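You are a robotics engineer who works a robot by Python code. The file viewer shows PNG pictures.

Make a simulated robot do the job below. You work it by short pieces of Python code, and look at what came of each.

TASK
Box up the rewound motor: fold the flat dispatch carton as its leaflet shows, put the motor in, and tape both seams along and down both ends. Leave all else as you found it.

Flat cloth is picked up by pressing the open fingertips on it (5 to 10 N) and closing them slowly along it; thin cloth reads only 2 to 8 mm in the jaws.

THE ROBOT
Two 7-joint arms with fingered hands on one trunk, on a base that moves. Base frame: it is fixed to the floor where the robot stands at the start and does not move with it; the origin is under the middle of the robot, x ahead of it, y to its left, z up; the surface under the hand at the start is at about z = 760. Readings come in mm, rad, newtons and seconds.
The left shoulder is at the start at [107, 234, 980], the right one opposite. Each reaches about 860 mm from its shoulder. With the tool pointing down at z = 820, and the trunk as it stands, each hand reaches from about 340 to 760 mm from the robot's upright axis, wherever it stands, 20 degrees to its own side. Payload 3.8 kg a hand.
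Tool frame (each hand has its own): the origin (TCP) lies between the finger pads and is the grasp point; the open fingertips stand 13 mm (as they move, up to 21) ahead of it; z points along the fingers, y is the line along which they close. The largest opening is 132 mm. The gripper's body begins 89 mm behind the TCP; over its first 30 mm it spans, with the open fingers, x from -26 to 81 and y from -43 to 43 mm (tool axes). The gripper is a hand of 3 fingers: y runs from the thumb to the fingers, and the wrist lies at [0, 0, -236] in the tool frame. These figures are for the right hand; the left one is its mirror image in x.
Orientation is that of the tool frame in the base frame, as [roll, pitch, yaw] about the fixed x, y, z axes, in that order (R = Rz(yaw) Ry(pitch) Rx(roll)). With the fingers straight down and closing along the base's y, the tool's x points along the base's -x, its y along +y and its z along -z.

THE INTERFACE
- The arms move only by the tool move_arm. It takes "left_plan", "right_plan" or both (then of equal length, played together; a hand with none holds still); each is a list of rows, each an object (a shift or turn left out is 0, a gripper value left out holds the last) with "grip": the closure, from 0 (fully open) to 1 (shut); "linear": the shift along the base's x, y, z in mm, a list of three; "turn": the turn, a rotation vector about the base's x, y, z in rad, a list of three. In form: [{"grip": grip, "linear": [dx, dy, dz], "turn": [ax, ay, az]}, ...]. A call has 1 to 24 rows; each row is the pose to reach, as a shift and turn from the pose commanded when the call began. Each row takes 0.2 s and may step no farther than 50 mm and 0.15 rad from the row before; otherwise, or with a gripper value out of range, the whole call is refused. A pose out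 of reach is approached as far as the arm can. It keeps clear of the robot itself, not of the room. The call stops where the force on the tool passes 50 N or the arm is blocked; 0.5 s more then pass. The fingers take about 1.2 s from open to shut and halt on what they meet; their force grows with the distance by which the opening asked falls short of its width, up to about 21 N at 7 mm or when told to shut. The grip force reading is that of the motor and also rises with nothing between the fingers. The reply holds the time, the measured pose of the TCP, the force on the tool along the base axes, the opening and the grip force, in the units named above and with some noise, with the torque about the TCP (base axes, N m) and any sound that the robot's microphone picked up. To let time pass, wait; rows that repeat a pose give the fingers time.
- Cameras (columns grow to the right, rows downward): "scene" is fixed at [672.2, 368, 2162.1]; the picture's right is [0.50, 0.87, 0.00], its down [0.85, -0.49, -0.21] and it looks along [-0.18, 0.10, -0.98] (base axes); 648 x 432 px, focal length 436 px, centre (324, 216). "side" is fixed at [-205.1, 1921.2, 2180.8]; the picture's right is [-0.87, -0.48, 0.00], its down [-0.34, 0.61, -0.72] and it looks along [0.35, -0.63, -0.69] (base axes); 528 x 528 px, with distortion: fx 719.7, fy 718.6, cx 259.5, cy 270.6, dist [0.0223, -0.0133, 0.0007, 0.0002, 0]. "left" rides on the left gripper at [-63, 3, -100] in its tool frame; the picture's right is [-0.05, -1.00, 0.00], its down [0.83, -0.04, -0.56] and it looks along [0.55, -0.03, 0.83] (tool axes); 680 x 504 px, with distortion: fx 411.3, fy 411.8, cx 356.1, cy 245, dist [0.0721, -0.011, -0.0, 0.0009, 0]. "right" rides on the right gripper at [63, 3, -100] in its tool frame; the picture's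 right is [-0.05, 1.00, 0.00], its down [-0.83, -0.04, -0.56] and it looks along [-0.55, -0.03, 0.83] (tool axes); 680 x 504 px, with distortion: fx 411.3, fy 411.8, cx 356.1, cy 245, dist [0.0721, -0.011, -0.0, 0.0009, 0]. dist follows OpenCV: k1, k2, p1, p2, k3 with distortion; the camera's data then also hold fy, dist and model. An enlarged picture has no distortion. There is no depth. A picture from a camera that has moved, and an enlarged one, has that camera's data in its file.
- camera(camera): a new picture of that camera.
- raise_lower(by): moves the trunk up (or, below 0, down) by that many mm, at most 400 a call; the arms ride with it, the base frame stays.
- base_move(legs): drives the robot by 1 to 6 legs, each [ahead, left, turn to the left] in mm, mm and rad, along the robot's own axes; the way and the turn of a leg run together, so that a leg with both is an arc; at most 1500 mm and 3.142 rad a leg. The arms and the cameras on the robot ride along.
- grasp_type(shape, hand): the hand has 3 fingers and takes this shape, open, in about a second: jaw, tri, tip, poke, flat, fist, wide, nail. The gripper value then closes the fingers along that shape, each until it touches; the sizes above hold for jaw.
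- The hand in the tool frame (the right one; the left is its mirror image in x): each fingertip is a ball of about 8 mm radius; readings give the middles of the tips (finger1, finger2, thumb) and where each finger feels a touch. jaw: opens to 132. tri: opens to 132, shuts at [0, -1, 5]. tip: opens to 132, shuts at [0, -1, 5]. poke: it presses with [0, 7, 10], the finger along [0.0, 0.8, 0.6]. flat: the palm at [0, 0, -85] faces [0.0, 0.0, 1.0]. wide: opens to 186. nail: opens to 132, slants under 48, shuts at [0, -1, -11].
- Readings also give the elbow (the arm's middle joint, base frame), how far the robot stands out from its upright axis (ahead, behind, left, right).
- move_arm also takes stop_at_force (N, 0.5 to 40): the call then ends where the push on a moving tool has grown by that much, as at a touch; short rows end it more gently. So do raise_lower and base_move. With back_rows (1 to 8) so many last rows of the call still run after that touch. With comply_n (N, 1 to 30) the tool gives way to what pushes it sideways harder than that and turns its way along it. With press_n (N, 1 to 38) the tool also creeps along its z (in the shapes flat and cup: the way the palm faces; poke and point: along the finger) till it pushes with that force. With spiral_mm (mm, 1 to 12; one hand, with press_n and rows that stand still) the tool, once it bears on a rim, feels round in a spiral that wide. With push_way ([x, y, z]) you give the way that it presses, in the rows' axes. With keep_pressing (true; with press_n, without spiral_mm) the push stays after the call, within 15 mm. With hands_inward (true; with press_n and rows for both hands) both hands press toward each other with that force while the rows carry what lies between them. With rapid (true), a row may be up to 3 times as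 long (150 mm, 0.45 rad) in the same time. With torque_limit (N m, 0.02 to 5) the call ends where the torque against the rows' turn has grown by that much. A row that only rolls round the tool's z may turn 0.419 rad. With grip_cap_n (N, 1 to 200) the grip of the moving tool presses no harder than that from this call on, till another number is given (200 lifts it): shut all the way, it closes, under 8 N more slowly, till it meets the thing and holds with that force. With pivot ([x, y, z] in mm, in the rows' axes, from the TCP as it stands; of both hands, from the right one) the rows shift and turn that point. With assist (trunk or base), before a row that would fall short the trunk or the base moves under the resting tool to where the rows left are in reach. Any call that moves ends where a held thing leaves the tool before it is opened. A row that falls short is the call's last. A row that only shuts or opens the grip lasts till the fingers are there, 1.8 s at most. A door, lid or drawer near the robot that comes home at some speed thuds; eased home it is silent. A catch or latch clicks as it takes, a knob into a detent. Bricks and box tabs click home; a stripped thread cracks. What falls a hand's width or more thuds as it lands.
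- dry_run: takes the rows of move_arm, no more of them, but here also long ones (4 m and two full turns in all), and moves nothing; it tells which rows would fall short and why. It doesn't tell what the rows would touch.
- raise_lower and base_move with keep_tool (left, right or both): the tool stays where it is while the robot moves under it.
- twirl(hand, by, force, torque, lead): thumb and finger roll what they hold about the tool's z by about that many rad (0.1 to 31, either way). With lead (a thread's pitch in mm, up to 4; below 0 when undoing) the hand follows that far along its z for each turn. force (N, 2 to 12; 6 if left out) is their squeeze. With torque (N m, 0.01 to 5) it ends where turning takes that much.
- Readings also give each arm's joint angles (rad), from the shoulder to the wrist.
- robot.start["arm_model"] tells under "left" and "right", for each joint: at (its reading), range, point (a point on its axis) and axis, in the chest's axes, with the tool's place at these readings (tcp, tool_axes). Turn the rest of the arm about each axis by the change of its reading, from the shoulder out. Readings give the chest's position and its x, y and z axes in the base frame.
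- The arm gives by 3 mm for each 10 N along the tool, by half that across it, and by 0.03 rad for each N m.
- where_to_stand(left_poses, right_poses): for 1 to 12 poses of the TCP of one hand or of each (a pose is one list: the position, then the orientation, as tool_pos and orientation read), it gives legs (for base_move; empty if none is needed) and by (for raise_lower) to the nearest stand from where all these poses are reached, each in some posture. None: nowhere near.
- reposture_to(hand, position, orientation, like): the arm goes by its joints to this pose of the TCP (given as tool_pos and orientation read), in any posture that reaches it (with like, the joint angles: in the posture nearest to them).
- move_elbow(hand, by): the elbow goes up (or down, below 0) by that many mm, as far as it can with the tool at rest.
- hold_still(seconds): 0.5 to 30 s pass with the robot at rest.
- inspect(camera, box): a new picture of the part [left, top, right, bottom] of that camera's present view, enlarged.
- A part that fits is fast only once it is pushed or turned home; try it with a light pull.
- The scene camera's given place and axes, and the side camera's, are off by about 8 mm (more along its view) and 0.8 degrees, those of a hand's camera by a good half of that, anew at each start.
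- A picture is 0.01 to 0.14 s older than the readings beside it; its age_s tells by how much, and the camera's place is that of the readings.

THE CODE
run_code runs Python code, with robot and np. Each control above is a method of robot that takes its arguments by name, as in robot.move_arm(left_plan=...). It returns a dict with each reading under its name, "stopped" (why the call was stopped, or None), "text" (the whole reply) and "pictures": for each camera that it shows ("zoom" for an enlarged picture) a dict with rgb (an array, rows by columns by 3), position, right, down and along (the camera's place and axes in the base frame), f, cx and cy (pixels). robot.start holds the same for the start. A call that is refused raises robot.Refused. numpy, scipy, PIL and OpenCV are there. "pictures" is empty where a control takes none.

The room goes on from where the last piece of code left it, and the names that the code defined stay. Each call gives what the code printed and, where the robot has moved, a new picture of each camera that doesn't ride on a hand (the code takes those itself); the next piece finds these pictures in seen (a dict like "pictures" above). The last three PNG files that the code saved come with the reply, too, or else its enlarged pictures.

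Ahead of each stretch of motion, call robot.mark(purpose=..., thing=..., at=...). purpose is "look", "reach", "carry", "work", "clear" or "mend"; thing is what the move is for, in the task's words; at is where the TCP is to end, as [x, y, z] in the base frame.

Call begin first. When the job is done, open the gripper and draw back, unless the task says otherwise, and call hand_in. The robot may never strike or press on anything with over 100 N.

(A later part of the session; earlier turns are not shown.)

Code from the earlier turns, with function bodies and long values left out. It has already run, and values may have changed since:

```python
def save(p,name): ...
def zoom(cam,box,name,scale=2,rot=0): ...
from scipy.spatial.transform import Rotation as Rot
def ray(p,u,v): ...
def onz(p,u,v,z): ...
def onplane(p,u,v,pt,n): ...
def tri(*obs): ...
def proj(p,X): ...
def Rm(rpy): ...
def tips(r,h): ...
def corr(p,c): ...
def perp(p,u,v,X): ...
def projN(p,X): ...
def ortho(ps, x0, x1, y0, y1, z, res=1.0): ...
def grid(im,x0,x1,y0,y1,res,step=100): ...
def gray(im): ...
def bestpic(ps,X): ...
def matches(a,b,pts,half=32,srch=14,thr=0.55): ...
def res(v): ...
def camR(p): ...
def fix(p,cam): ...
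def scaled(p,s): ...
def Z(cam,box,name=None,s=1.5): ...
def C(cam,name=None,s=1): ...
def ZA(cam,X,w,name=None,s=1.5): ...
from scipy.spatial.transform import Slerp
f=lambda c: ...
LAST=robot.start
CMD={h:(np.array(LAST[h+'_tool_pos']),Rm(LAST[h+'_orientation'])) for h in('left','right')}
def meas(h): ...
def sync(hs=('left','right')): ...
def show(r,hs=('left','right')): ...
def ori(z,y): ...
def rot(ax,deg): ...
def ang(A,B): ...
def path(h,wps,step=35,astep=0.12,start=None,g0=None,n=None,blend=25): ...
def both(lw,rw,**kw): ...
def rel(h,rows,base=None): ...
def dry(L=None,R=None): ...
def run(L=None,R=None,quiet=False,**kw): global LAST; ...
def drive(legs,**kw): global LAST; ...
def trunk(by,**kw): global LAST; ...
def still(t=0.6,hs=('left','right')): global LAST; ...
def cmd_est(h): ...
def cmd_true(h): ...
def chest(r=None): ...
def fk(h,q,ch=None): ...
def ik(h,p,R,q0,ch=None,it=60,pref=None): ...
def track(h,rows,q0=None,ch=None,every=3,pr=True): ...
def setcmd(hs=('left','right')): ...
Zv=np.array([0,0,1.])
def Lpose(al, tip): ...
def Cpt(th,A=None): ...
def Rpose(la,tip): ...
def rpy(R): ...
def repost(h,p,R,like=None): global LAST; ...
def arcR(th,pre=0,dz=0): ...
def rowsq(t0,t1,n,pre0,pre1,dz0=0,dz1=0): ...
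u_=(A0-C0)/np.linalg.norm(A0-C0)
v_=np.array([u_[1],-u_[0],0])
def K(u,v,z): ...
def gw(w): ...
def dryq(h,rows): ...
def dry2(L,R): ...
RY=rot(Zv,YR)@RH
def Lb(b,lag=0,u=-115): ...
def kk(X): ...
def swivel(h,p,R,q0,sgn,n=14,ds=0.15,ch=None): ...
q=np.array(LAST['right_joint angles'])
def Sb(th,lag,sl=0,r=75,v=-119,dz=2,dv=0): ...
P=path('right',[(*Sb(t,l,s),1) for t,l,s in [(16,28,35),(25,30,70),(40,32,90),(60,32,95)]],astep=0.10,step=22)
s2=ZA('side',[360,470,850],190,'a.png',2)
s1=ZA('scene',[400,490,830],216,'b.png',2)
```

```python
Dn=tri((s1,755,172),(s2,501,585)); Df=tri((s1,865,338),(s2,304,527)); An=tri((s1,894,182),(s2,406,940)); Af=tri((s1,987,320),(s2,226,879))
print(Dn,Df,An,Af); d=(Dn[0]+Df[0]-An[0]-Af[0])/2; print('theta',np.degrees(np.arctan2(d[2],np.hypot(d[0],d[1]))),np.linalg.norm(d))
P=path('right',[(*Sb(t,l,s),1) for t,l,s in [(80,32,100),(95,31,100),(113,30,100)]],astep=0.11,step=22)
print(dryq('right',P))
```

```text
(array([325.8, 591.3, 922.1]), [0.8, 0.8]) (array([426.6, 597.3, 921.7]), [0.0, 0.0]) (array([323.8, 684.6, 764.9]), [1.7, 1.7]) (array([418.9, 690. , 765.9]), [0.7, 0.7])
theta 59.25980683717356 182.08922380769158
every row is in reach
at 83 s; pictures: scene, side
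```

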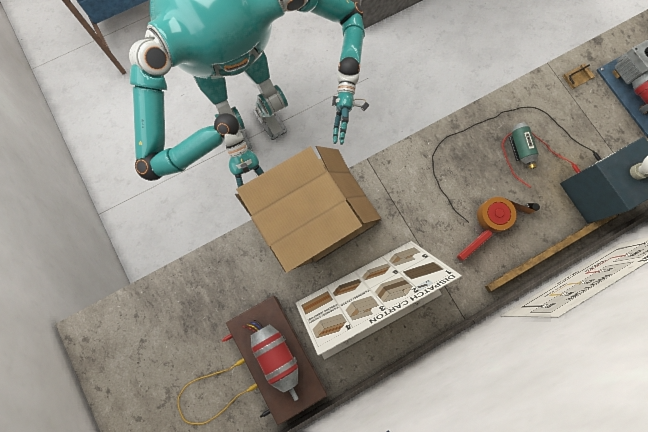

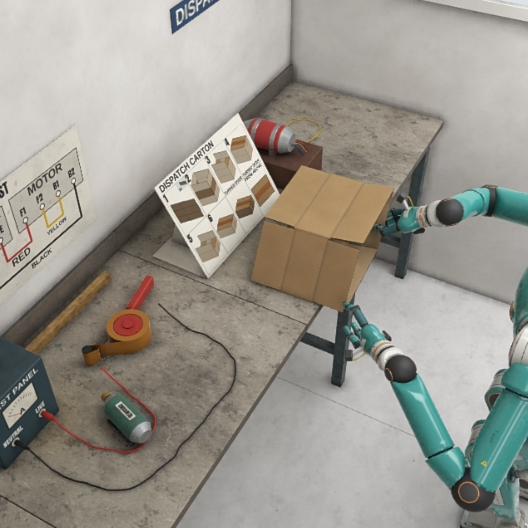

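```python
PR=path('right',[(*Sb(t,l,s),1) for t,l,s in [(80,32,100),(95,31,100),(113,30,100)]],astep=0.11,step=22)
PL=path('left',[(CMD['left'][0]+[-28,25,15],None)],n=len(PR))
r=run(PL+[PL[-1]],PR+[PR[-1]])
s2=ZA('side',[360,560,850],190,'a.png',2); s1=ZA('scene',[400,560,850],216,'b.png',2)
```

```text
t 85.3 stopped: None
  left [180.9 736.3 808. ] z [0.79, -0.58, -0.2] y [-0.23, 0.01, -0.97] F [0.3, -0.2, 0.6] T [0.01, -0.01, 0.01] w 59.7 gf 0.1 
      q [0.33, 0.911, 0.164, 2.386, -2.194, 0.56, 0.148] elb [-247.1, 1024.1, 766.0]
  right [269.3 438.3 834.3] z [0.79, -0.51, -0.35] y [-0.03, -0.6, 0.8] F [0.2, 0.2, 0.8] T [0.21, -0.1, 0.01] w 0.0 gf 21.1 
      q [2.295, 0.623, -1.759, 1.902, -2.398, 2.014, -0.297] elb [97.0, 287.0, 1038.2]
  > right_touch: [[12.9, 5.6, 3.1], [-9.9, 0.7, 2.5], [-1.1, -1.3, 5.3]]
  > left joints allow a turn about the tool's z of: [4.014, -3.84]
  > right joints allow a turn about the tool's z of: [3.316, -3.142]
at 85 s; pictures: scene, side, a.png, b.png
```

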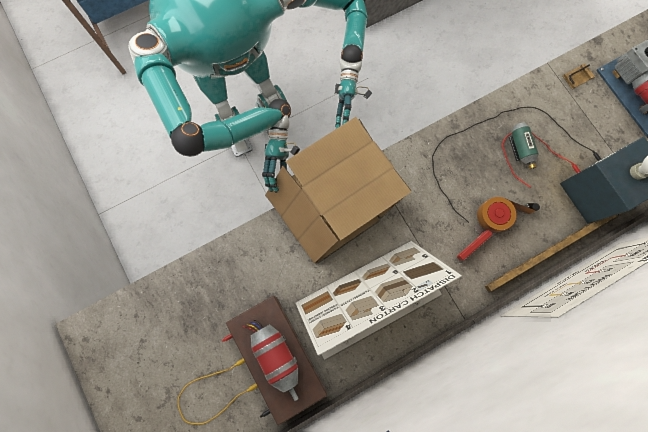

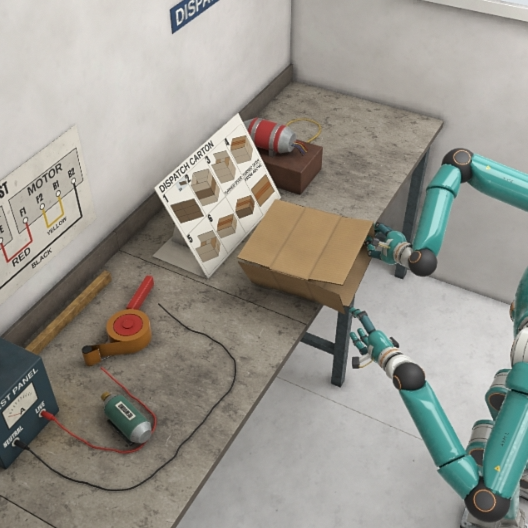

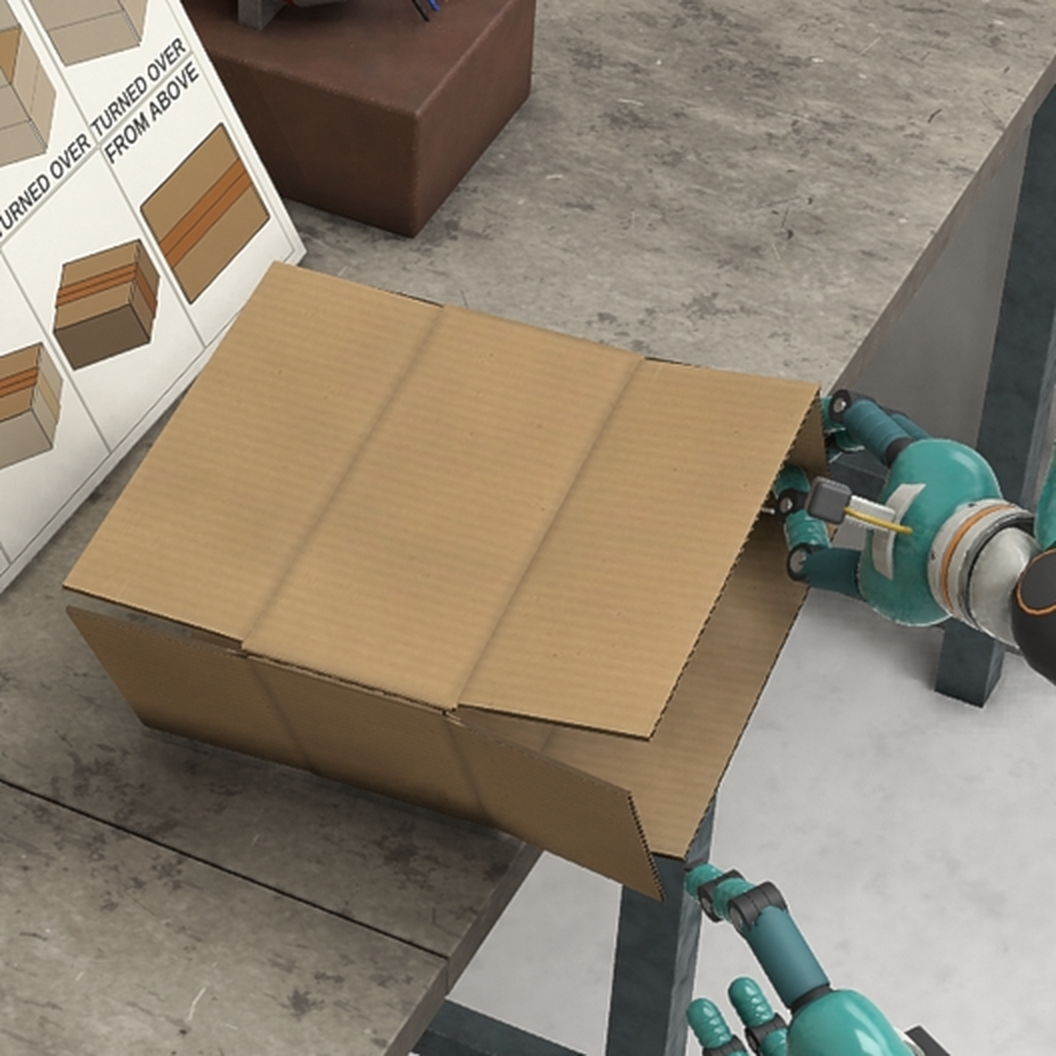

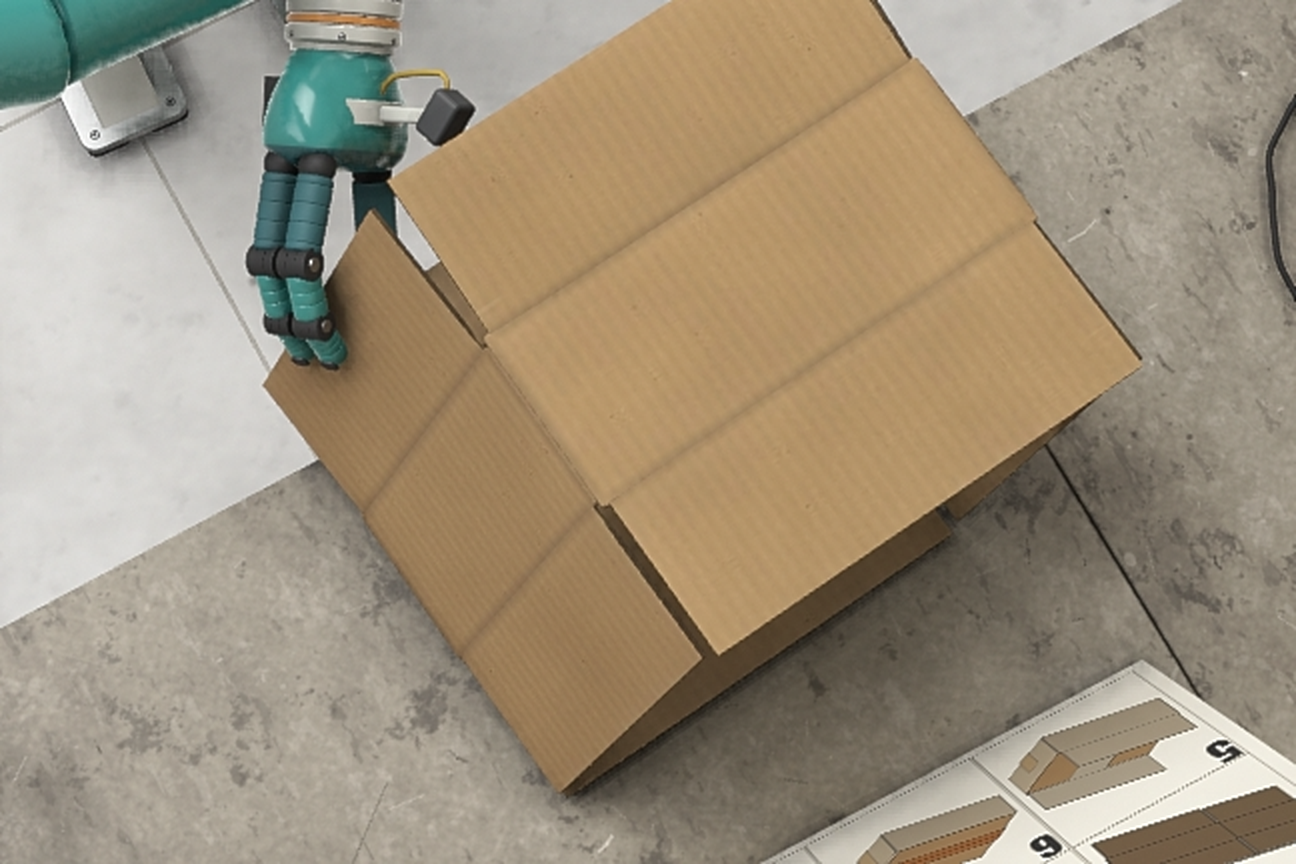

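```python
Cn=tri((s1,484,340),(s2,643,356)); Cf=tri((s1,602,505),(s2,442,305)); Bn=onz(s1,364,517,761); Bf=onz(s1,461,659,761)
print(Cn,Cf,Bn,Bf); vv=(Bf-Bn)/np.linalg.norm(Bf-Bn); uu=np.array([-vv[1],vv[0],0]); d=(Cn[0]+Cf[0]-Bn-Bf)/2; print('theta',np.degrees(np.arctan2(d[2],-d@uu)),vv)
P=path('right',[(*Sb(t,l,s,dz=0.5),1) for t,l,s in [(104,14,100),(91,0,100)]],astep=0.13,step=22)
print(dryq('right',P))
r=run(R=P+[P[-1]]*2)
s2=ZA('side',[360,560,850],190,'a.png',2); s1=ZA('scene',[380,550,850],230,'b.png',2); c=C('left','c.png',1.5)
```

```text
(array([333.8, 499.3, 927.9]), [0.2, 0.2]) (array([435.7, 510.4, 928.7]), [1.6, 1.6]) [345.  412.1 761. ] [439.7 421.1 761. ]
theta 117.90723011442621 [1.  0.1 0. ]
every row is in reach
t 87.4 stopped: None
  right [268.5 411.2 838.2] z [0.81, -0.06, -0.58] y [-0.05, -1.0, 0.03] F [-0.3, 0.2, -0.4] T [0.06, 0.12, -0.01] w 0.0 gf 21.3 
      q [2.311, 1.114, -1.679, 2.238, -2.426, 1.454, 0.264] elb [49.3, 142.5, 1064.9]
  > left_mean force: [-0.01, -0.04, 0.04]
  > right_mean force: [-0.27, -0.17, -0.14]
  > right_touch: [[12.6, 1.7, 2.9], [-11.4, 0.8, 3.9], [-0.3, -2.3, 4.9]]
  > right joints allow a turn about the tool's z of: [3.491, -3.84]
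at 87 s; pictures: scene, side, a.png, b.png, c.png
```

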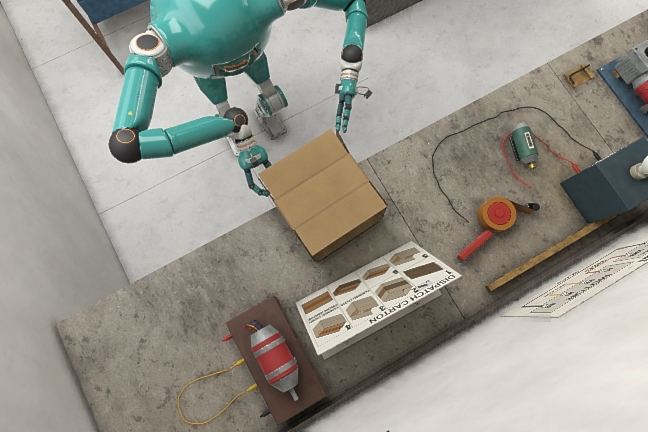

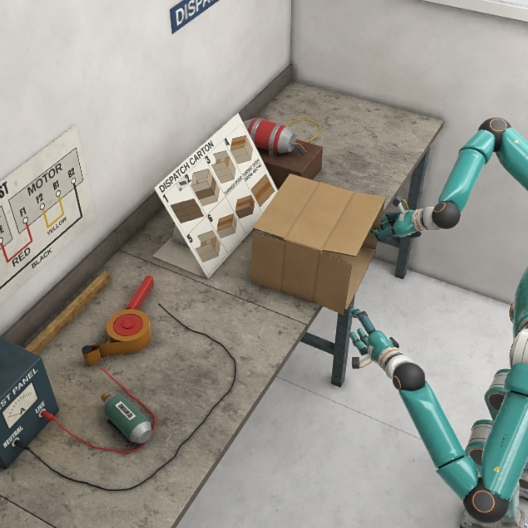

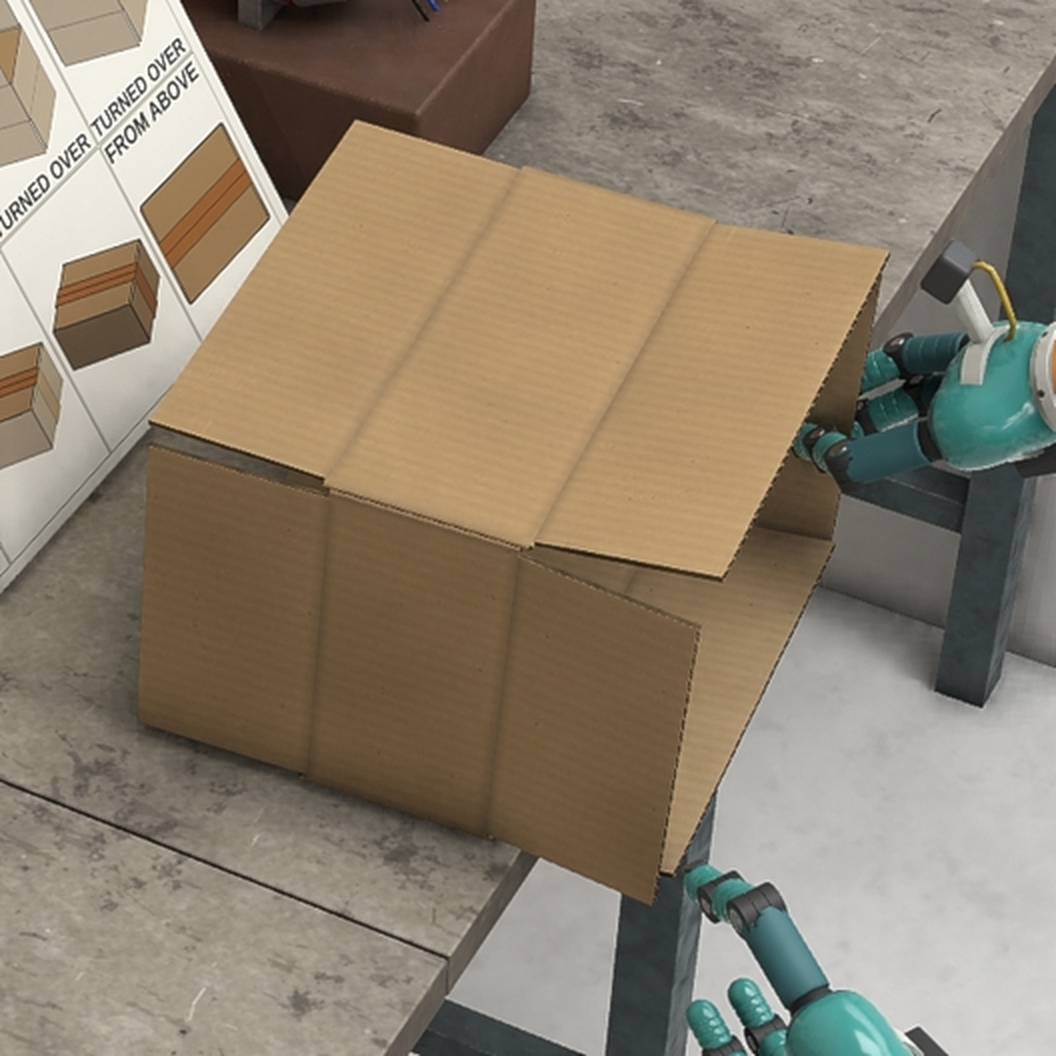

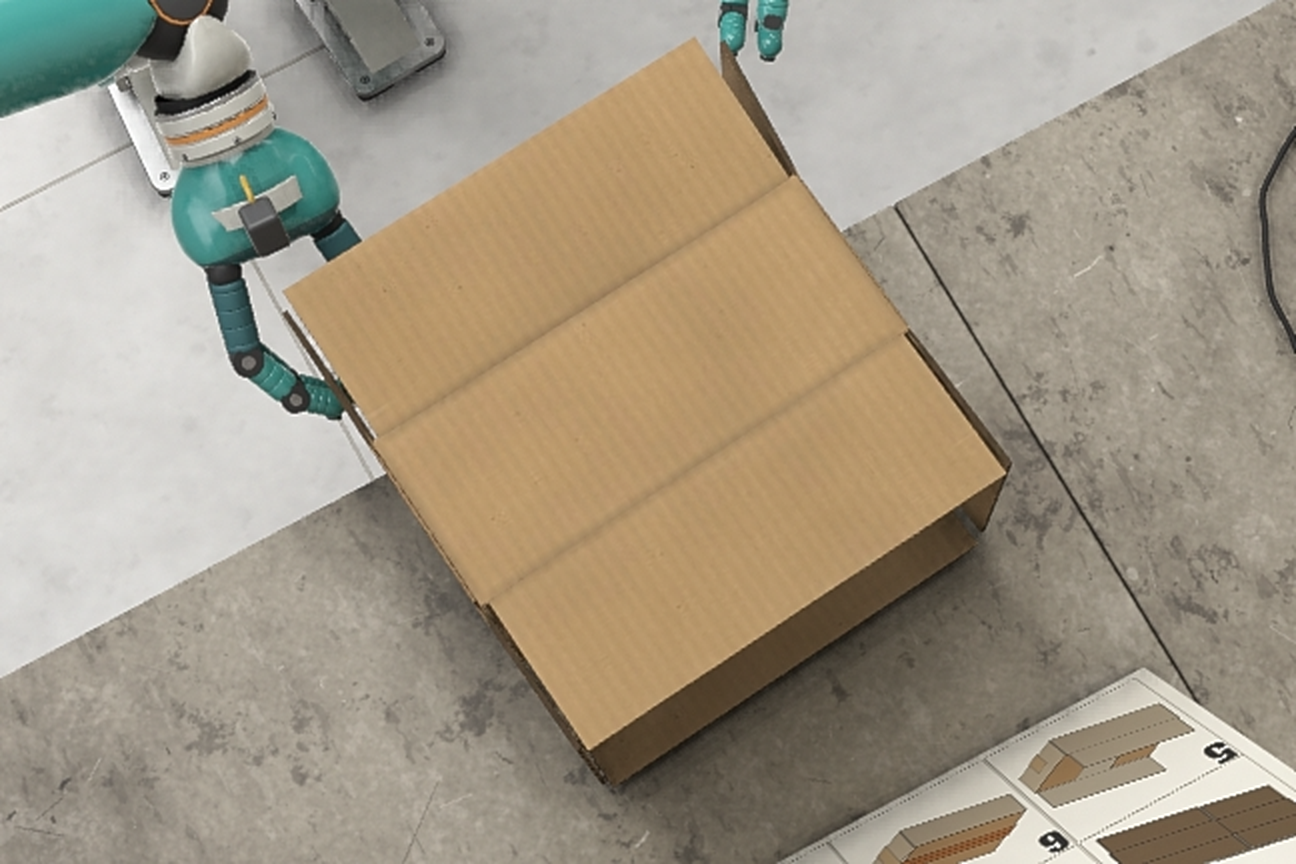

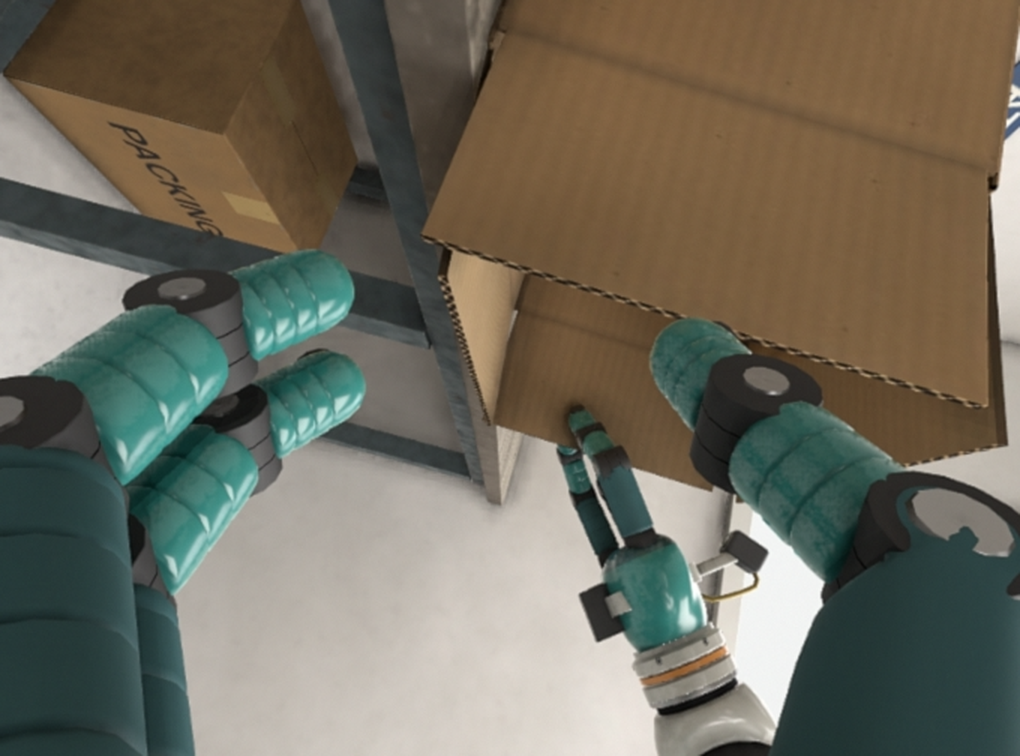

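```python
G={}
G['Dn']=tri((s1,796,175),(s2,530,547)); G['Df']=tri((s1,908,331),(s2,326,485)); G['Cn']=tri((s1,373,440),(s2,715,220)); G['Cf']=tri((s1,482,603),(s2,523,166))
G['An']=tri((s2,492,838),(c,497,36)); G['Af']=(onz(s2,305,777,762),0)
G['LtopNearD']=tri((s1,695,38),(s2,723,577)); G['LtopNearC']=tri((s1,283,290),(s2,888,253))
G['StopNearD']=tri((s1,724,42),(s2,699,627),(c,984,405)); G['StopNearA']=tri((s2,653,905),(c,424,237))
G['LbotNearA']=tri((s2,672,873),(c,443,250)); G['LbotNearB']=tri((s2,833,545),(c,492,424))
G['LtopFarD']=tri((s1,1005,471),(s2,150,423)); G['LtopFarC']=tri((s1,589,750),(s2,356,120)); G['StopFarD']=tri((s1,1011,466),(s2,150,447)); G['StopFarA']=tri((s1,985,527),(s2,139,723))
G['Bfar']=(onz(s1,618,785,761),0); G['LbotFarA']=(onz(s1,978,541,761),0); G['SbotNearC']=tri((s1,284,312),(c,712,490))
for k,v in G.items(): print(k,v[0],v[1])
uu=(G['Dn'][0]+G['Df'][0]-G['Cn'][0]-G['Cf'][0])/2; print('L',np.linalg.norm(uu),uu); uu/=np.linalg.norm(uu)
d=(G['Dn'][0]+G['Df'][0]-G['An'][0]-G['Af'][0])/2; print('theta',np.degrees(np.arctan2(d[2],-d@uu)),np.linalg.norm(d))
```

```text
Dn [314.4 670.5 947.4] [0.0, 0.0]
Df [416.  678.2 948.2] [0.7, 0.7]
Cn [335.6 410.  950.1] [0.5, 0.5]
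Cf [437.5 418.5 952.7] [0.6, 0.6]
An [317.6 684.  765.5] [0.2, 0.2]
Af [418.3 688.  762. ] 0
LtopNearD [225.4 658.8 958.5] [0.5, 0.5]
LtopNearC [246.2 406.3 960.3] [0.6, 0.6]
StopNearD [228.1 675.5 940.1] [0.6, 0.4, 0.3]
StopNearA [229.9 689.5 768.2] [0.1, 0.1]
LbotNearA [232.6 671.6 771.2] [3.9, 3.9]
LbotNearB [249.8 418.4 774.7] [0.0, 0.0]
LtopFarD [505.8 683.1 953.1] [0.3, 0.3]
LtopFarC [528.  429.1 956.4] [0.2, 0.2]
StopFarD [503.2 689.3 943.9] [0.3, 0.3]
StopFarA [504.  702.9 772.1] [0.1, 0.1]
Bfar [530.7 444.2 761. ] 0
LbotFarA [507.8 697.7 761. ] 0
SbotNearC [249.4 401.6 940.1] [0.1, 0.1]
L 260.9919914716658 [-21.4 260.1  -3.6]
theta 85.67915705389159 184.4605963204865
at 87 s; pictures: none, as the robot has not moved
```

```python
fl=np.array([0.998,-0.05,0]); fn=np.array([0.05,0.998,0])
def pitched(d,n,p): return ori(d*np.cos(np.radians(p))-Zv*np.sin(np.radians(p)),n)
pgL=np.array([254,681.5,838.])
for pt in (20,28,35,45):
    RL=pitched(fl,fn,pt)
    P=path('left',[(pgL-RL[:,2]*75+[0,4,0],RL,gw(45)),(pgL,RL,gw(40))],astep=0.14)
    print(pt,len(P),dry2(P,[(*CMD['right'],1)]*len(P)))
RL=pitched(fl,fn,35); P=path('left',[(pgL-RL[:,2]*75+[0,4,0],RL,gw(45)),(pgL,RL,gw(40))],astep=0.14); track('left',P)
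```

```text
20 14 ['left hand would fall short: row 4, 5, 6, 7, 8, 9, 10, 11, 12, 13, 14 (row 4: joint 4 at its end (1 is at the shoulder); short by 6.0 mm and 0.122 rad; another posture of the arm reaches the last pose;']
28 14 ['left hand would fall short: row 4, 5, 6, 7, 8, 9, 10, 11, 12, 13 (row 4: joint 4 at its end (1 is at the shoulder); short by 3.0 mm and 0.052 rad; another posture of the arm reaches the last pose; wit']
35 14 ['left hand would fall short: row 5, 6, 7, 8, 9, 10, 11, 12 (row 5: joint 4 at its end (1 is at the shoulder); short by 4.0 mm and 0.052 rad; another posture of the arm reaches the last pose; with assis']
45 14 ['every row is in reach']
l 0 [181. 732. 815.] [0.37, 0.94, 0.19, 2.43, -2.25, 0.66, 0.13] err 0 0.0 elb [-234. 1027.  764.] wr [ -6. 865. 871.]
l 3 [184. 720. 833.] [0.58, 1.09, 0.12, 2.49, -2.35, 0.99, 0.1] err 9 0.02 elb [-170. 1043.  802.] wr [  4. 835. 927.]
l 6 [187. 708. 852.] [0.94, 1.27, -0.14, 2.49, -2.38, 1.28, 0.07] err 28 0.07 elb [ -97. 1047.  867.] wr [ 20. 794. 974.]
l 9 [191. 696. 870.] [1.39, 1.27, -0.51, 2.49, -2.39, 1.61, -0.06] err 28 0.08 elb [ -25. 1016.  915.] wr [  24.  736. 1008.]
l 12 [227. 685. 857.] [1.65, 1.23, -0.86, 2.45, -2.5, 1.64, -0.15] err 0 0.0 elb [ 11. 989. 944.] wr [ 33. 694. 993.]
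l 13 [254. 682. 838.] [1.65, 1.21, -0.94, 2.36, -2.56, 1.55, -0.16] err 0 0.0 elb [ 14. 985. 940.] wr [ 61. 691. 974.]
at 87 s; pictures: scene, side
```

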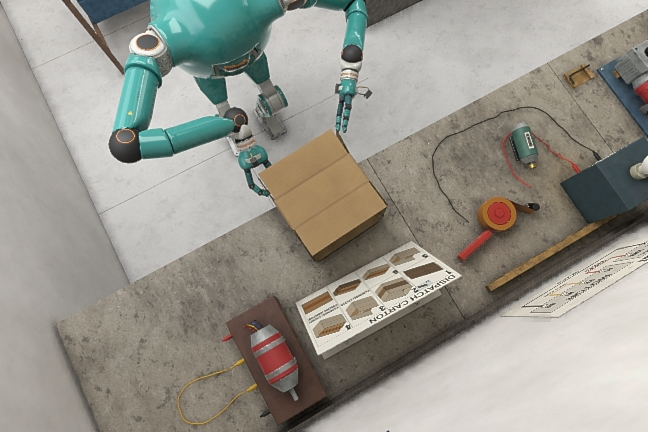

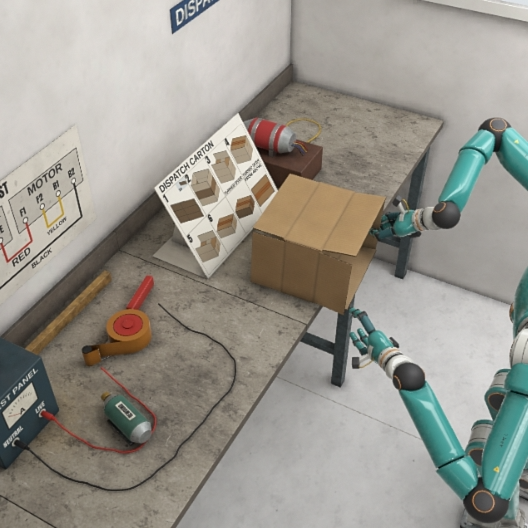

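```python
robot.mark(purpose='reach',thing='left short flap of the carton',at=[254,681,838])
RL=pitched(fl,fn,45)
P=path('left',[(pgL-RL[:,2]*75+[0,4,0],RL,gw(45)),(pgL+[-12,1,12],RL,gw(40)),(pgL,RL,gw(30))],astep=0.14,step=30)
print(dry2(P,[(*CMD['right'],1)]*len(P)))
r=run(L=P)
c=C('left','c.png',1.5)
r=run([(pgL,RL,1.0)],[(*CMD['right'],1.0)],grip_cap_n=3)
```

```text
['every row is in reach']
t 90.7 stopped: None
  left [253.5 682.5 835.5] z [0.7, -0.01, -0.71] y [0.02, 1.0, 0.01] F [0.2, -0.5, -0.7] T [0.01, 0.02, 0.0] w 30.6 gf 6.1 
      q [1.613, 1.105, -0.77, 2.239, -2.365, 1.679, -0.304] elb [26.4, 966.0, 921.9]
  > right_touch: [[11.9, 2.1, 3.8], [-10.7, 0.6, 3.8], [0.2, -2.8, 4.9]]
  > left joints allow a turn about the tool's z of: [2.967, -3.84]
t 92.4 stopped: None
  left [255.4 681.9 836. ] z [0.7, -0.01, -0.71] y [0.02, 1.0, 0.01] F [-0.1, 0.2, -0.4] T [0.03, 0.01, -0.01] w 0.0 gf 3.2 
      q [1.613, 1.105, -0.77, 2.238, -2.367, 1.677, -0.304] elb [23.7, 965.2, 922.9]
  right [268.7 411.2 838.2] z [0.82, -0.06, -0.58] y [-0.05, -1.0, 0.02] F [0.6, -0.6, -0.4] T [0.03, 0.01, -0.01] w 0.0 gf 3.8 
      q [2.299, 1.11, -1.684, 2.239, -2.45, 1.456, 0.278] elb [48.2, 141.2, 1063.3]
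  > left_mean force: [-0.06, 0.06, 0.1]
  > left_touch: [[-11.4, 0.4, 6.1], [11.6, 2.7, 6.7], [-1.0, -1.8, 3.2]]
  > right_mean force: [-0.22, -0.33, -0.44]
  > right_touch: [[12.1, 2.3, 3.5], [-11.7, 0.5, 3.9], [-1.0, -2.6, 5.9]]
  > left joints allow a turn about the tool's z of: [2.967, -3.84]
  > right joints allow a turn about the tool's z of: [3.491, -3.84]
at 92 s; pictures: scene, side, c.png
```

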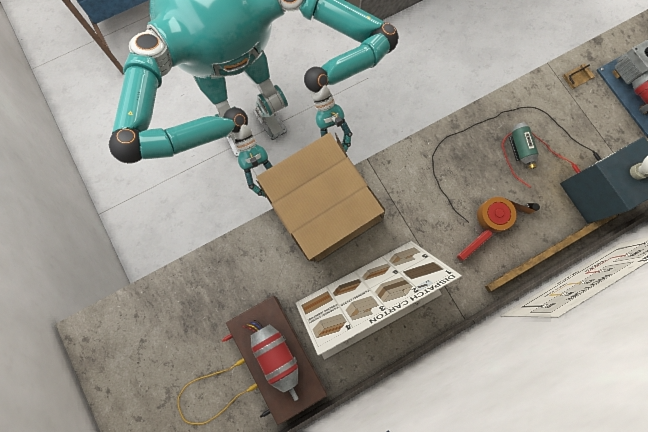

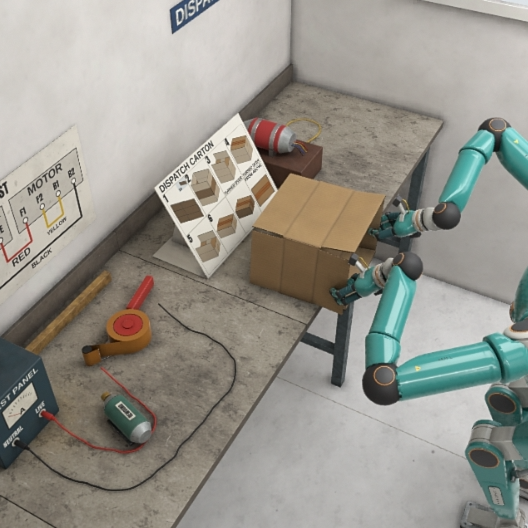

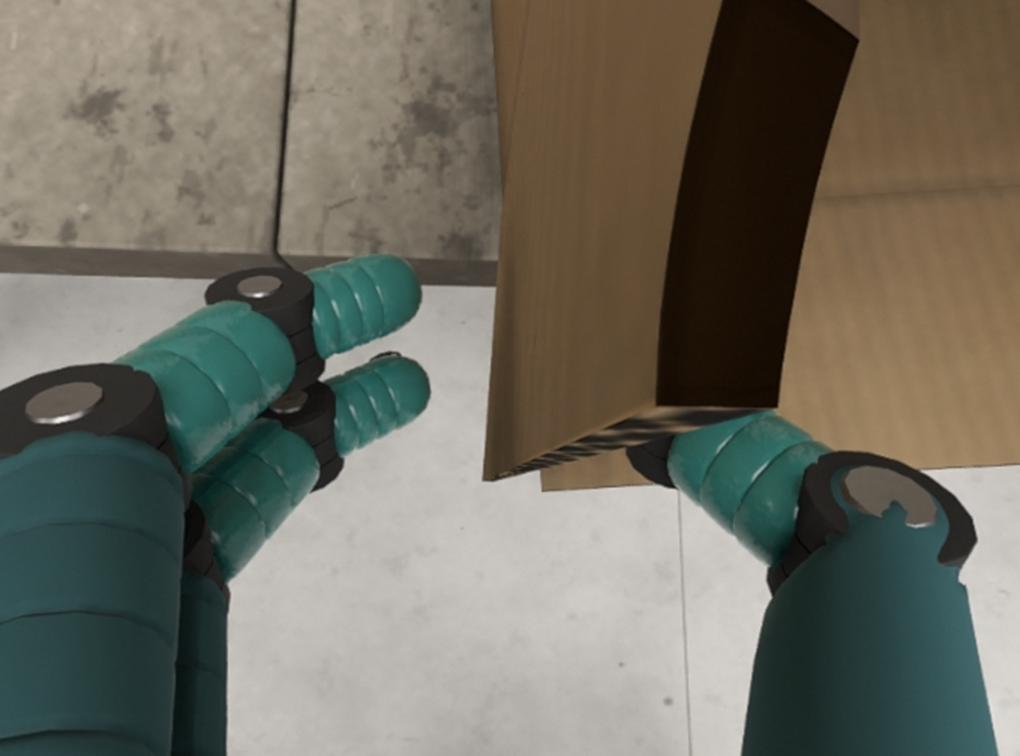

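```python
robot.mark(purpose='carry',thing='opened carton sleeve',at=[445,805,1020])
uu=np.array([-0.07,0.9975,0]); vv=np.array([uu[1],-uu[0],0])
pl0,pr0=CMD['left'][0].copy(),CMD['right'][0].copy(); M=(pl0+pr0)/2; E=M+vv*259; E[2]=760
RLt=pitched(vv,uu,45); RRt=pitched(vv,-uu,45)
sL=Slerp([0,1],Rot.from_matrix([CMD['left'][1],RLt])); sR=Slerp([0,1],Rot.from_matrix([CMD['right'][1],RRt]))
n=10; PL=[];PR=[]
for k in range(1,n+1):
    R=rot(uu,45*k/n); PL.append((E+R@(pl0-E),sL(k/n).as_matrix(),1)); PR.append((E+R@(pr0-E),sR(k/n).as_matrix(),1))
print(PL[-1][0],PR[-1][0],dry2(PL,PR))
r=run(PL,PR)
s2=ZA('side',[420,560,900],190,'a.png',2); s1=ZA('scene',[420,550,900],230,'b.png',2)
```

```text
[383.9 690.6 996.4] [ 399.5  420.4 1000.5] ['every row is in reach']
t 95.1 stopped: None
  left [385.4 690.6 994.2] z [0.7, 0.07, -0.71] y [-0.1, 1.0, 0.0] F [-0.2, 1.1, 0.2] T [0.06, 0.0, -0.02] w 0.0 gf 2.9 
      q [2.049, 0.934, -0.764, 1.552, -2.26, 1.71, -0.627] elb [77.5, 888.1, 1009.9]
  right [ 400.1  420.8 1000.9] z [0.7, 0.05, -0.71] y [0.07, -1.0, 0.0] F [-0.5, -0.7, 1.0] T [0.04, 0.0, -0.03] w 0.0 gf 3.3 
      q [2.515, 1.016, -1.518, 1.452, -1.805, 1.222, -0.583] elb [48.1, 178.9, 1122.5]
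  > left_touch: [[-10.6, 0.1, 3.7], [12.5, 4.2, 5.0], [-2.0, -2.2, 5.5]]
  > right_touch: [[11.9, 4.0, 6.5], [-10.9, -0.3, 5.7], [-1.1, -2.0, 4.0]]
  > left joints allow a turn about the tool's z of: [2.443, -4.014]
  > right joints allow a turn about the tool's z of: [3.665, -2.443]
at 95 s; pictures: scene, side, a.png, b.png
```

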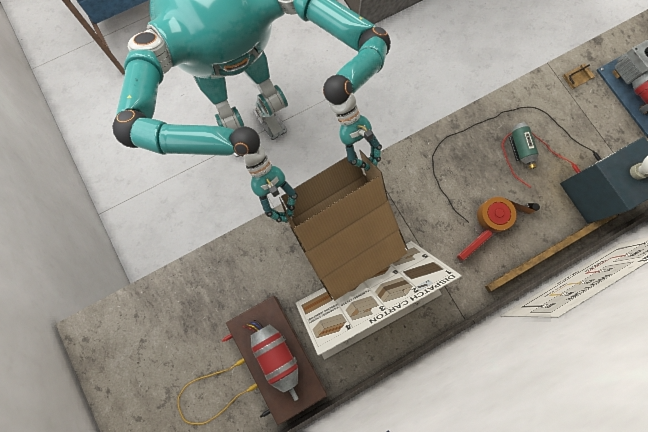

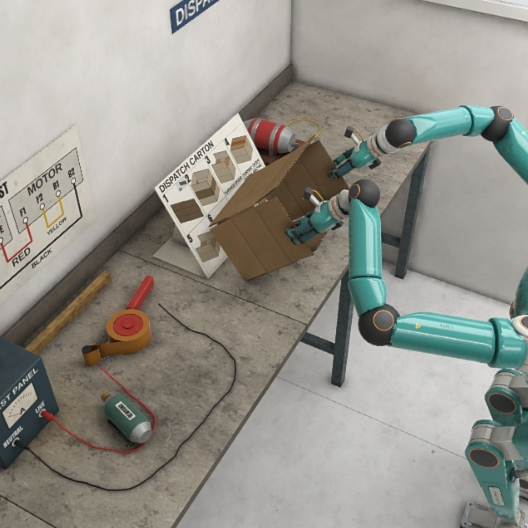

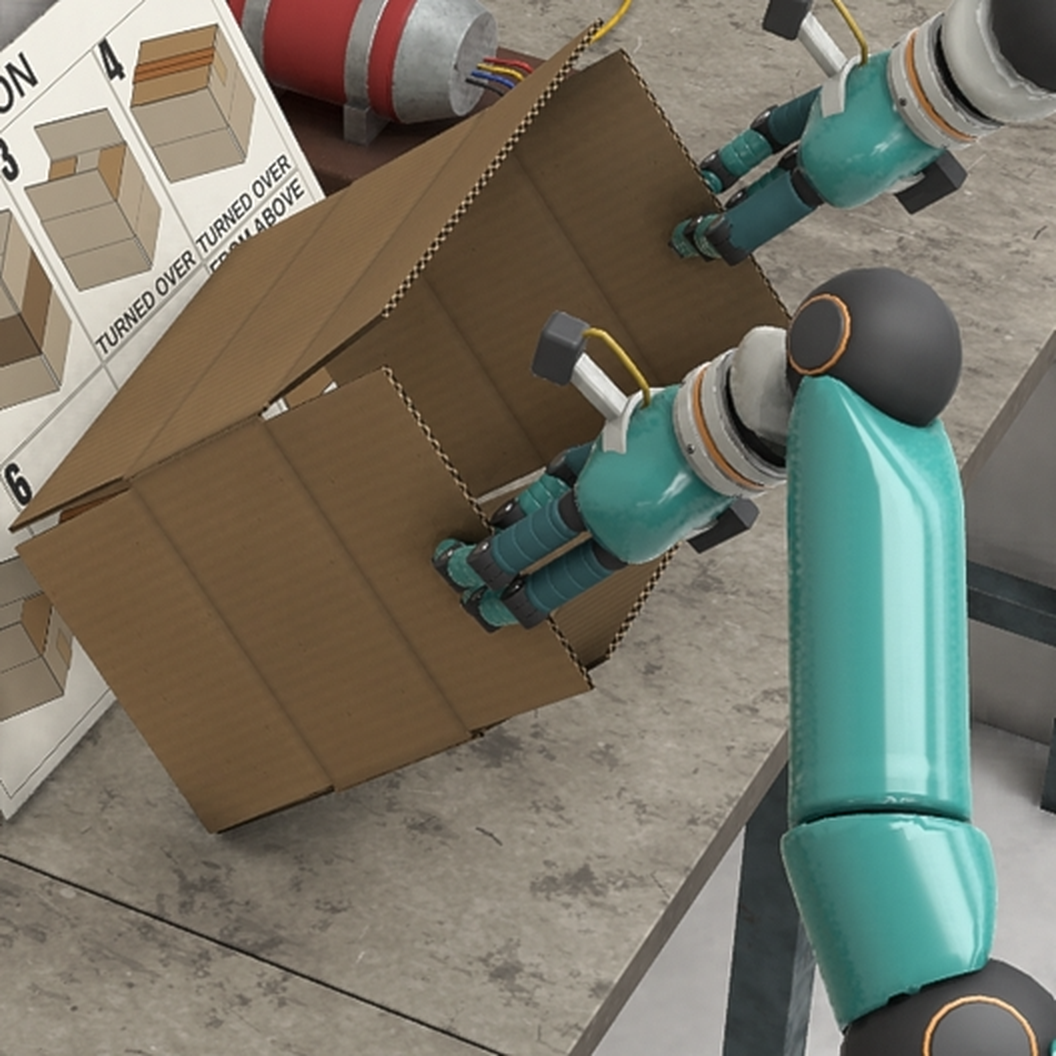

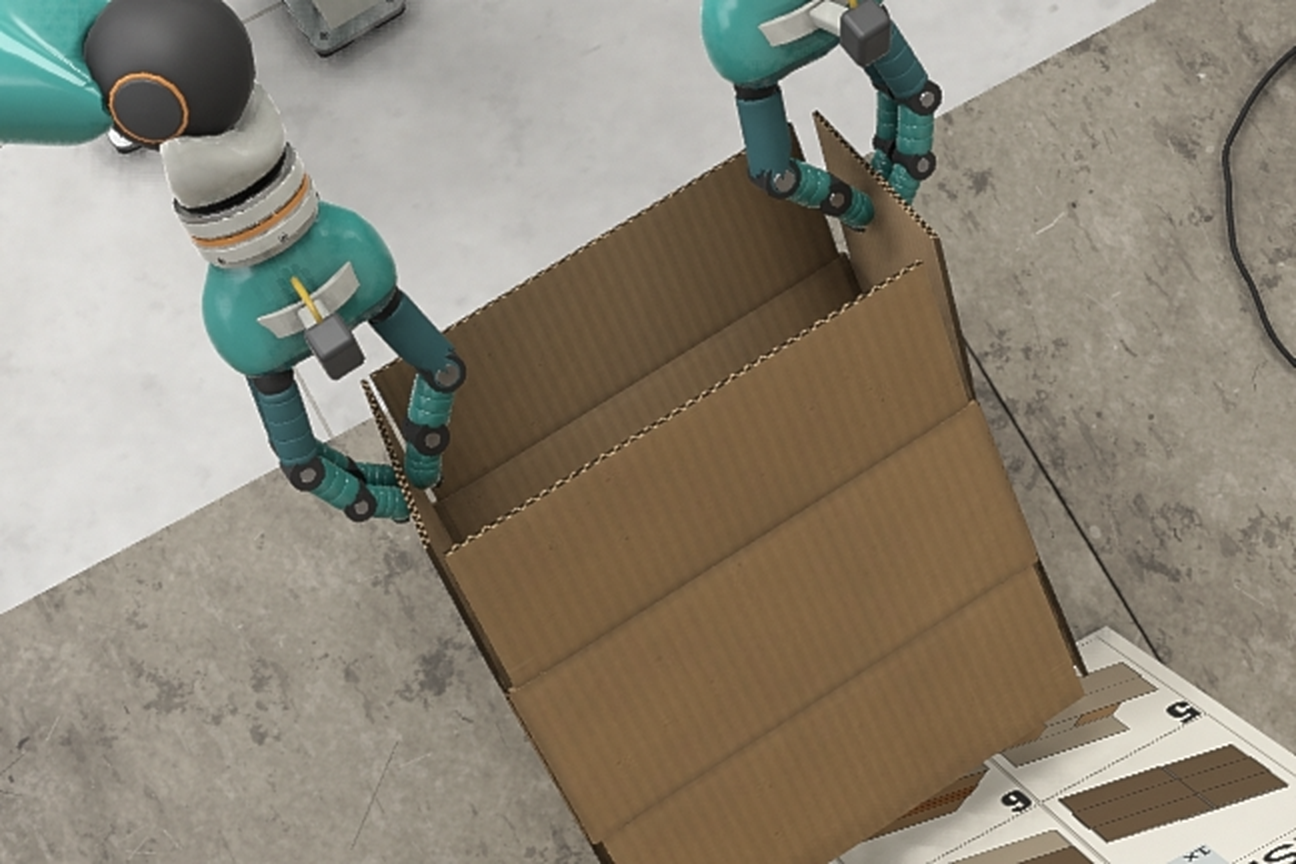

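```python
r=run([(*CMD['left'],1.0)],[(*CMD['right'],1.0)],grip_cap_n=14,quiet=True)
r=drive([[190,20,0]],keep_tool='both')
r=trunk(190,keep_tool='both')
print(r['stands out'])
```

```text
t 100.3 stopped: None
  left [385.7 689.3 994.5] z [0.7, 0.07, -0.71] y [-0.1, 1.0, 0.0] F [-0.4, 0.2, -0.4] T [0.06, 0.02, -0.03] w 0.0 gf 14.2 
      q [2.105, 1.091, -0.757, 2.238, -1.937, 2.021, -0.077] elb [244.5, 948.1, 1045.8]
  right [ 400.4  421.3 1000.7] z [0.7, 0.04, -0.71] y [0.07, -1.0, 0.01] F [-0.4, -0.4, 0.3] T [0.0, 0.01, -0.03] w 0.0 gf 14.4 
      q [2.627, 1.332, -1.436, 2.211, -1.758, 1.452, -0.162] elb [172.1, 116.6, 1142.1]
  > left_touch: [[-10.4, 0.6, 3.5], [11.8, 3.8, 5.3], [-0.9, -0.7, 4.9]]
  > right_touch: [[12.5, 2.1, 4.7], [-11.4, 0.8, 5.1], [-0.4, -1.5, 4.4]]
  base [-136.3, 550.6, -0.006] chest [-78.9, 551.3, 984.0]
t 103.8 stopped: None
  left [385.9 690.7 991.4] z [0.7, 0.07, -0.71] y [-0.1, 1.0, 0.0] F [0.8, 0.0, 0.3] T [0.05, -0.02, -0.04] w 0.0 gf 14.0 
      q [1.452, 0.983, -1.201, 2.176, -2.417, 1.578, 0.028] elb [168.8, 966.8, 1168.3]
  right [401.6 420.9 998.5] z [0.7, 0.05, -0.71] y [0.07, -1.0, 0.0] F [-0.4, -0.5, -0.2] T [0.02, 0.01, -0.03] w 0.0 gf 13.8 
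      q [1.943, 1.065, -1.787, 2.142, -2.313, 1.101, 0.152] elb [160.8, 147.0, 1288.1]
  > left_touch: [[-11.2, 0.7, 3.6], [12.4, 2.7, 5.2], [-0.8, -1.9, 5.2]]
  > right_touch: [[12.2, 3.3, 4.8], [-11.2, 1.2, 5.5], [-1.6, -2.2, 3.8]]
  chest [-143.1, 549.9, 1173.0] [0.9832, -0.0017, -0.1825] [-470.0, 12.0]
[565.0, 280.0, 479.0, 477.0]
at 104 s; pictures: scene, side
```

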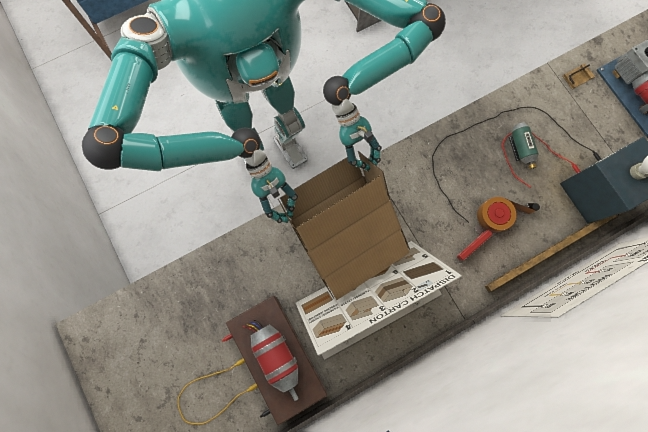

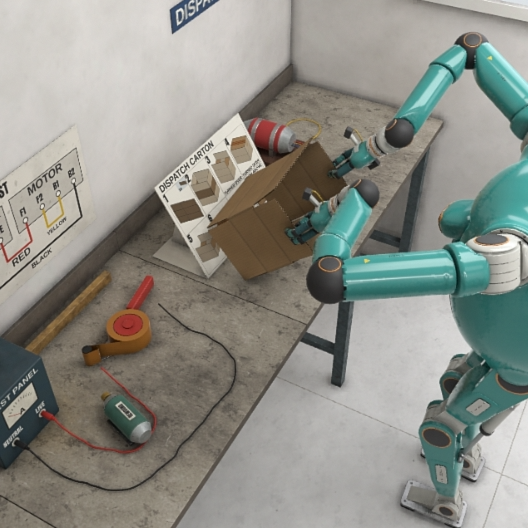

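```python
pl0,pr0=CMD['left'][0].copy(),CMD['right'][0].copy(); M=(pl0+pr0)/2; RL0,RR0=CMD['left'][1],CMD['right'][1]
def carry(keys,n):
    "keys: (middle, rotation of the pair)"
    T=np.cumsum([0]+[max(np.linalg.norm(b[0]-a[0])/40,ang(a[1],b[1])/0.13) for a,b in zip(keys,keys[1:])])
    sl=Slerp(T,Rot.from_matrix([k[1] for k in keys])); Ms=np.array([k[0] for k in keys]); n=n or int(np.ceil(T[-1])); L=[];R=[]
    for t in np.linspace(0,T[-1],n+1)[1:]:
        t=min(t,T[-1]); m=np.array([np.interp(t,T,Ms[:,i]) for i in range(3)]); Q=sl(t).as_matrix()
        L.append((m+Q@(pl0-M),Q@RL0,1)); R.append((m+Q@(pr0-M),Q@RR0,1))
    return L,R
Q1=rot(uu,45)
for my in (600,635,560):
    PL,PR=carry([(M,np.eye(3)),(np.array([365,560,1035.]),rot(uu,20)),(np.array([335,570,1048.]),rot(Zv,-10)@Q1),(np.array([320,my,1048.]),rot(Zv,-94)@Q1)],None)
    print(my,len(PL),dry2(PL,PR))
print(tri((fix(seen['scene'],'scene'),260,72),(fix(seen['side'],'side'),444,222)))
track('left',PL,every=5); track('right',PR,every=5)
```

```text
600 18 ['every row is in reach']
635 18 ['every row is in reach']
560 18 ['every row is in reach']
(array([  40.1,  548.2, 1067.4]), [14.9, 14.9])
l 0 [ 375.  692. 1006.] [1.54, 1.02, -1.19, 2.14, -2.19, 1.56, -0.01] err 0 0.0 elb [ 168.  969. 1195.] wr [ 232.  677. 1193.]
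l 5 [ 349.  704. 1043.] [1.82, 1.02, -1.33, 1.7, -1.38, 1.59, -0.56] err 0 0.0 elb [ 171.  947. 1267.] wr [ 337.  698. 1279.]
l 10 [ 413.  672. 1044.] [1.93, 0.81, -1.49, 1.29, -1.29, 1.56, -1.36] err 0 0.0 elb [ 198.  878. 1278.] wr [ 411.  667. 1281.]
l 15 [ 453.  597. 1044.] [1.98, 0.51, -1.54, 0.88, -1.25, 1.57, -2.1] err 0 0.0 elb [ 215.  781. 1270.] wr [ 448.  595. 1281.]
l 17 [ 455.  561. 1044.] [1.99, 0.39, -1.53, 0.74, -1.25, 1.58, -2.37] err 0 0.0 elb [ 213.  743. 1264.] wr [ 450.  560. 1281.]
r 0 [ 392.  422. 1013.] [2.0, 1.07, -1.75, 2.09, -2.05, 1.09, -0.01] err 0 0.0 elb [ 154.  149. 1304.] wr [ 249.  413. 1201.]
r 5 [ 329.  434. 1050.] [2.05, 0.98, -1.6, 1.74, -1.23, 1.41, -0.36] err 0 0.0 elb [ 165.  180. 1318.] wr [ 318.  435. 1286.]
r 10 [ 245.  460. 1052.] [2.13, 1.0, -1.61, 1.99, -1.14, 1.35, 0.45] err 0 0.0 elb [ 154.  180. 1340.] wr [ 247.  460. 1288.]
r 15 [ 192.  526. 1052.] [2.21, 0.83, -1.58, 2.05, -1.11, 1.28, 1.31] err 0 0.0 elb [ 167.  235. 1358.] wr [ 193.  525. 1288.]
r 17 [ 185.  559. 1052.] [2.24, 0.74, -1.58, 2.0, -1.09, 1.27, 1.61] err 0 0.0 elb [ 172.  267. 1362.] wr [ 186.  557. 1288.]
at 104 s; pictures: scene, side
```

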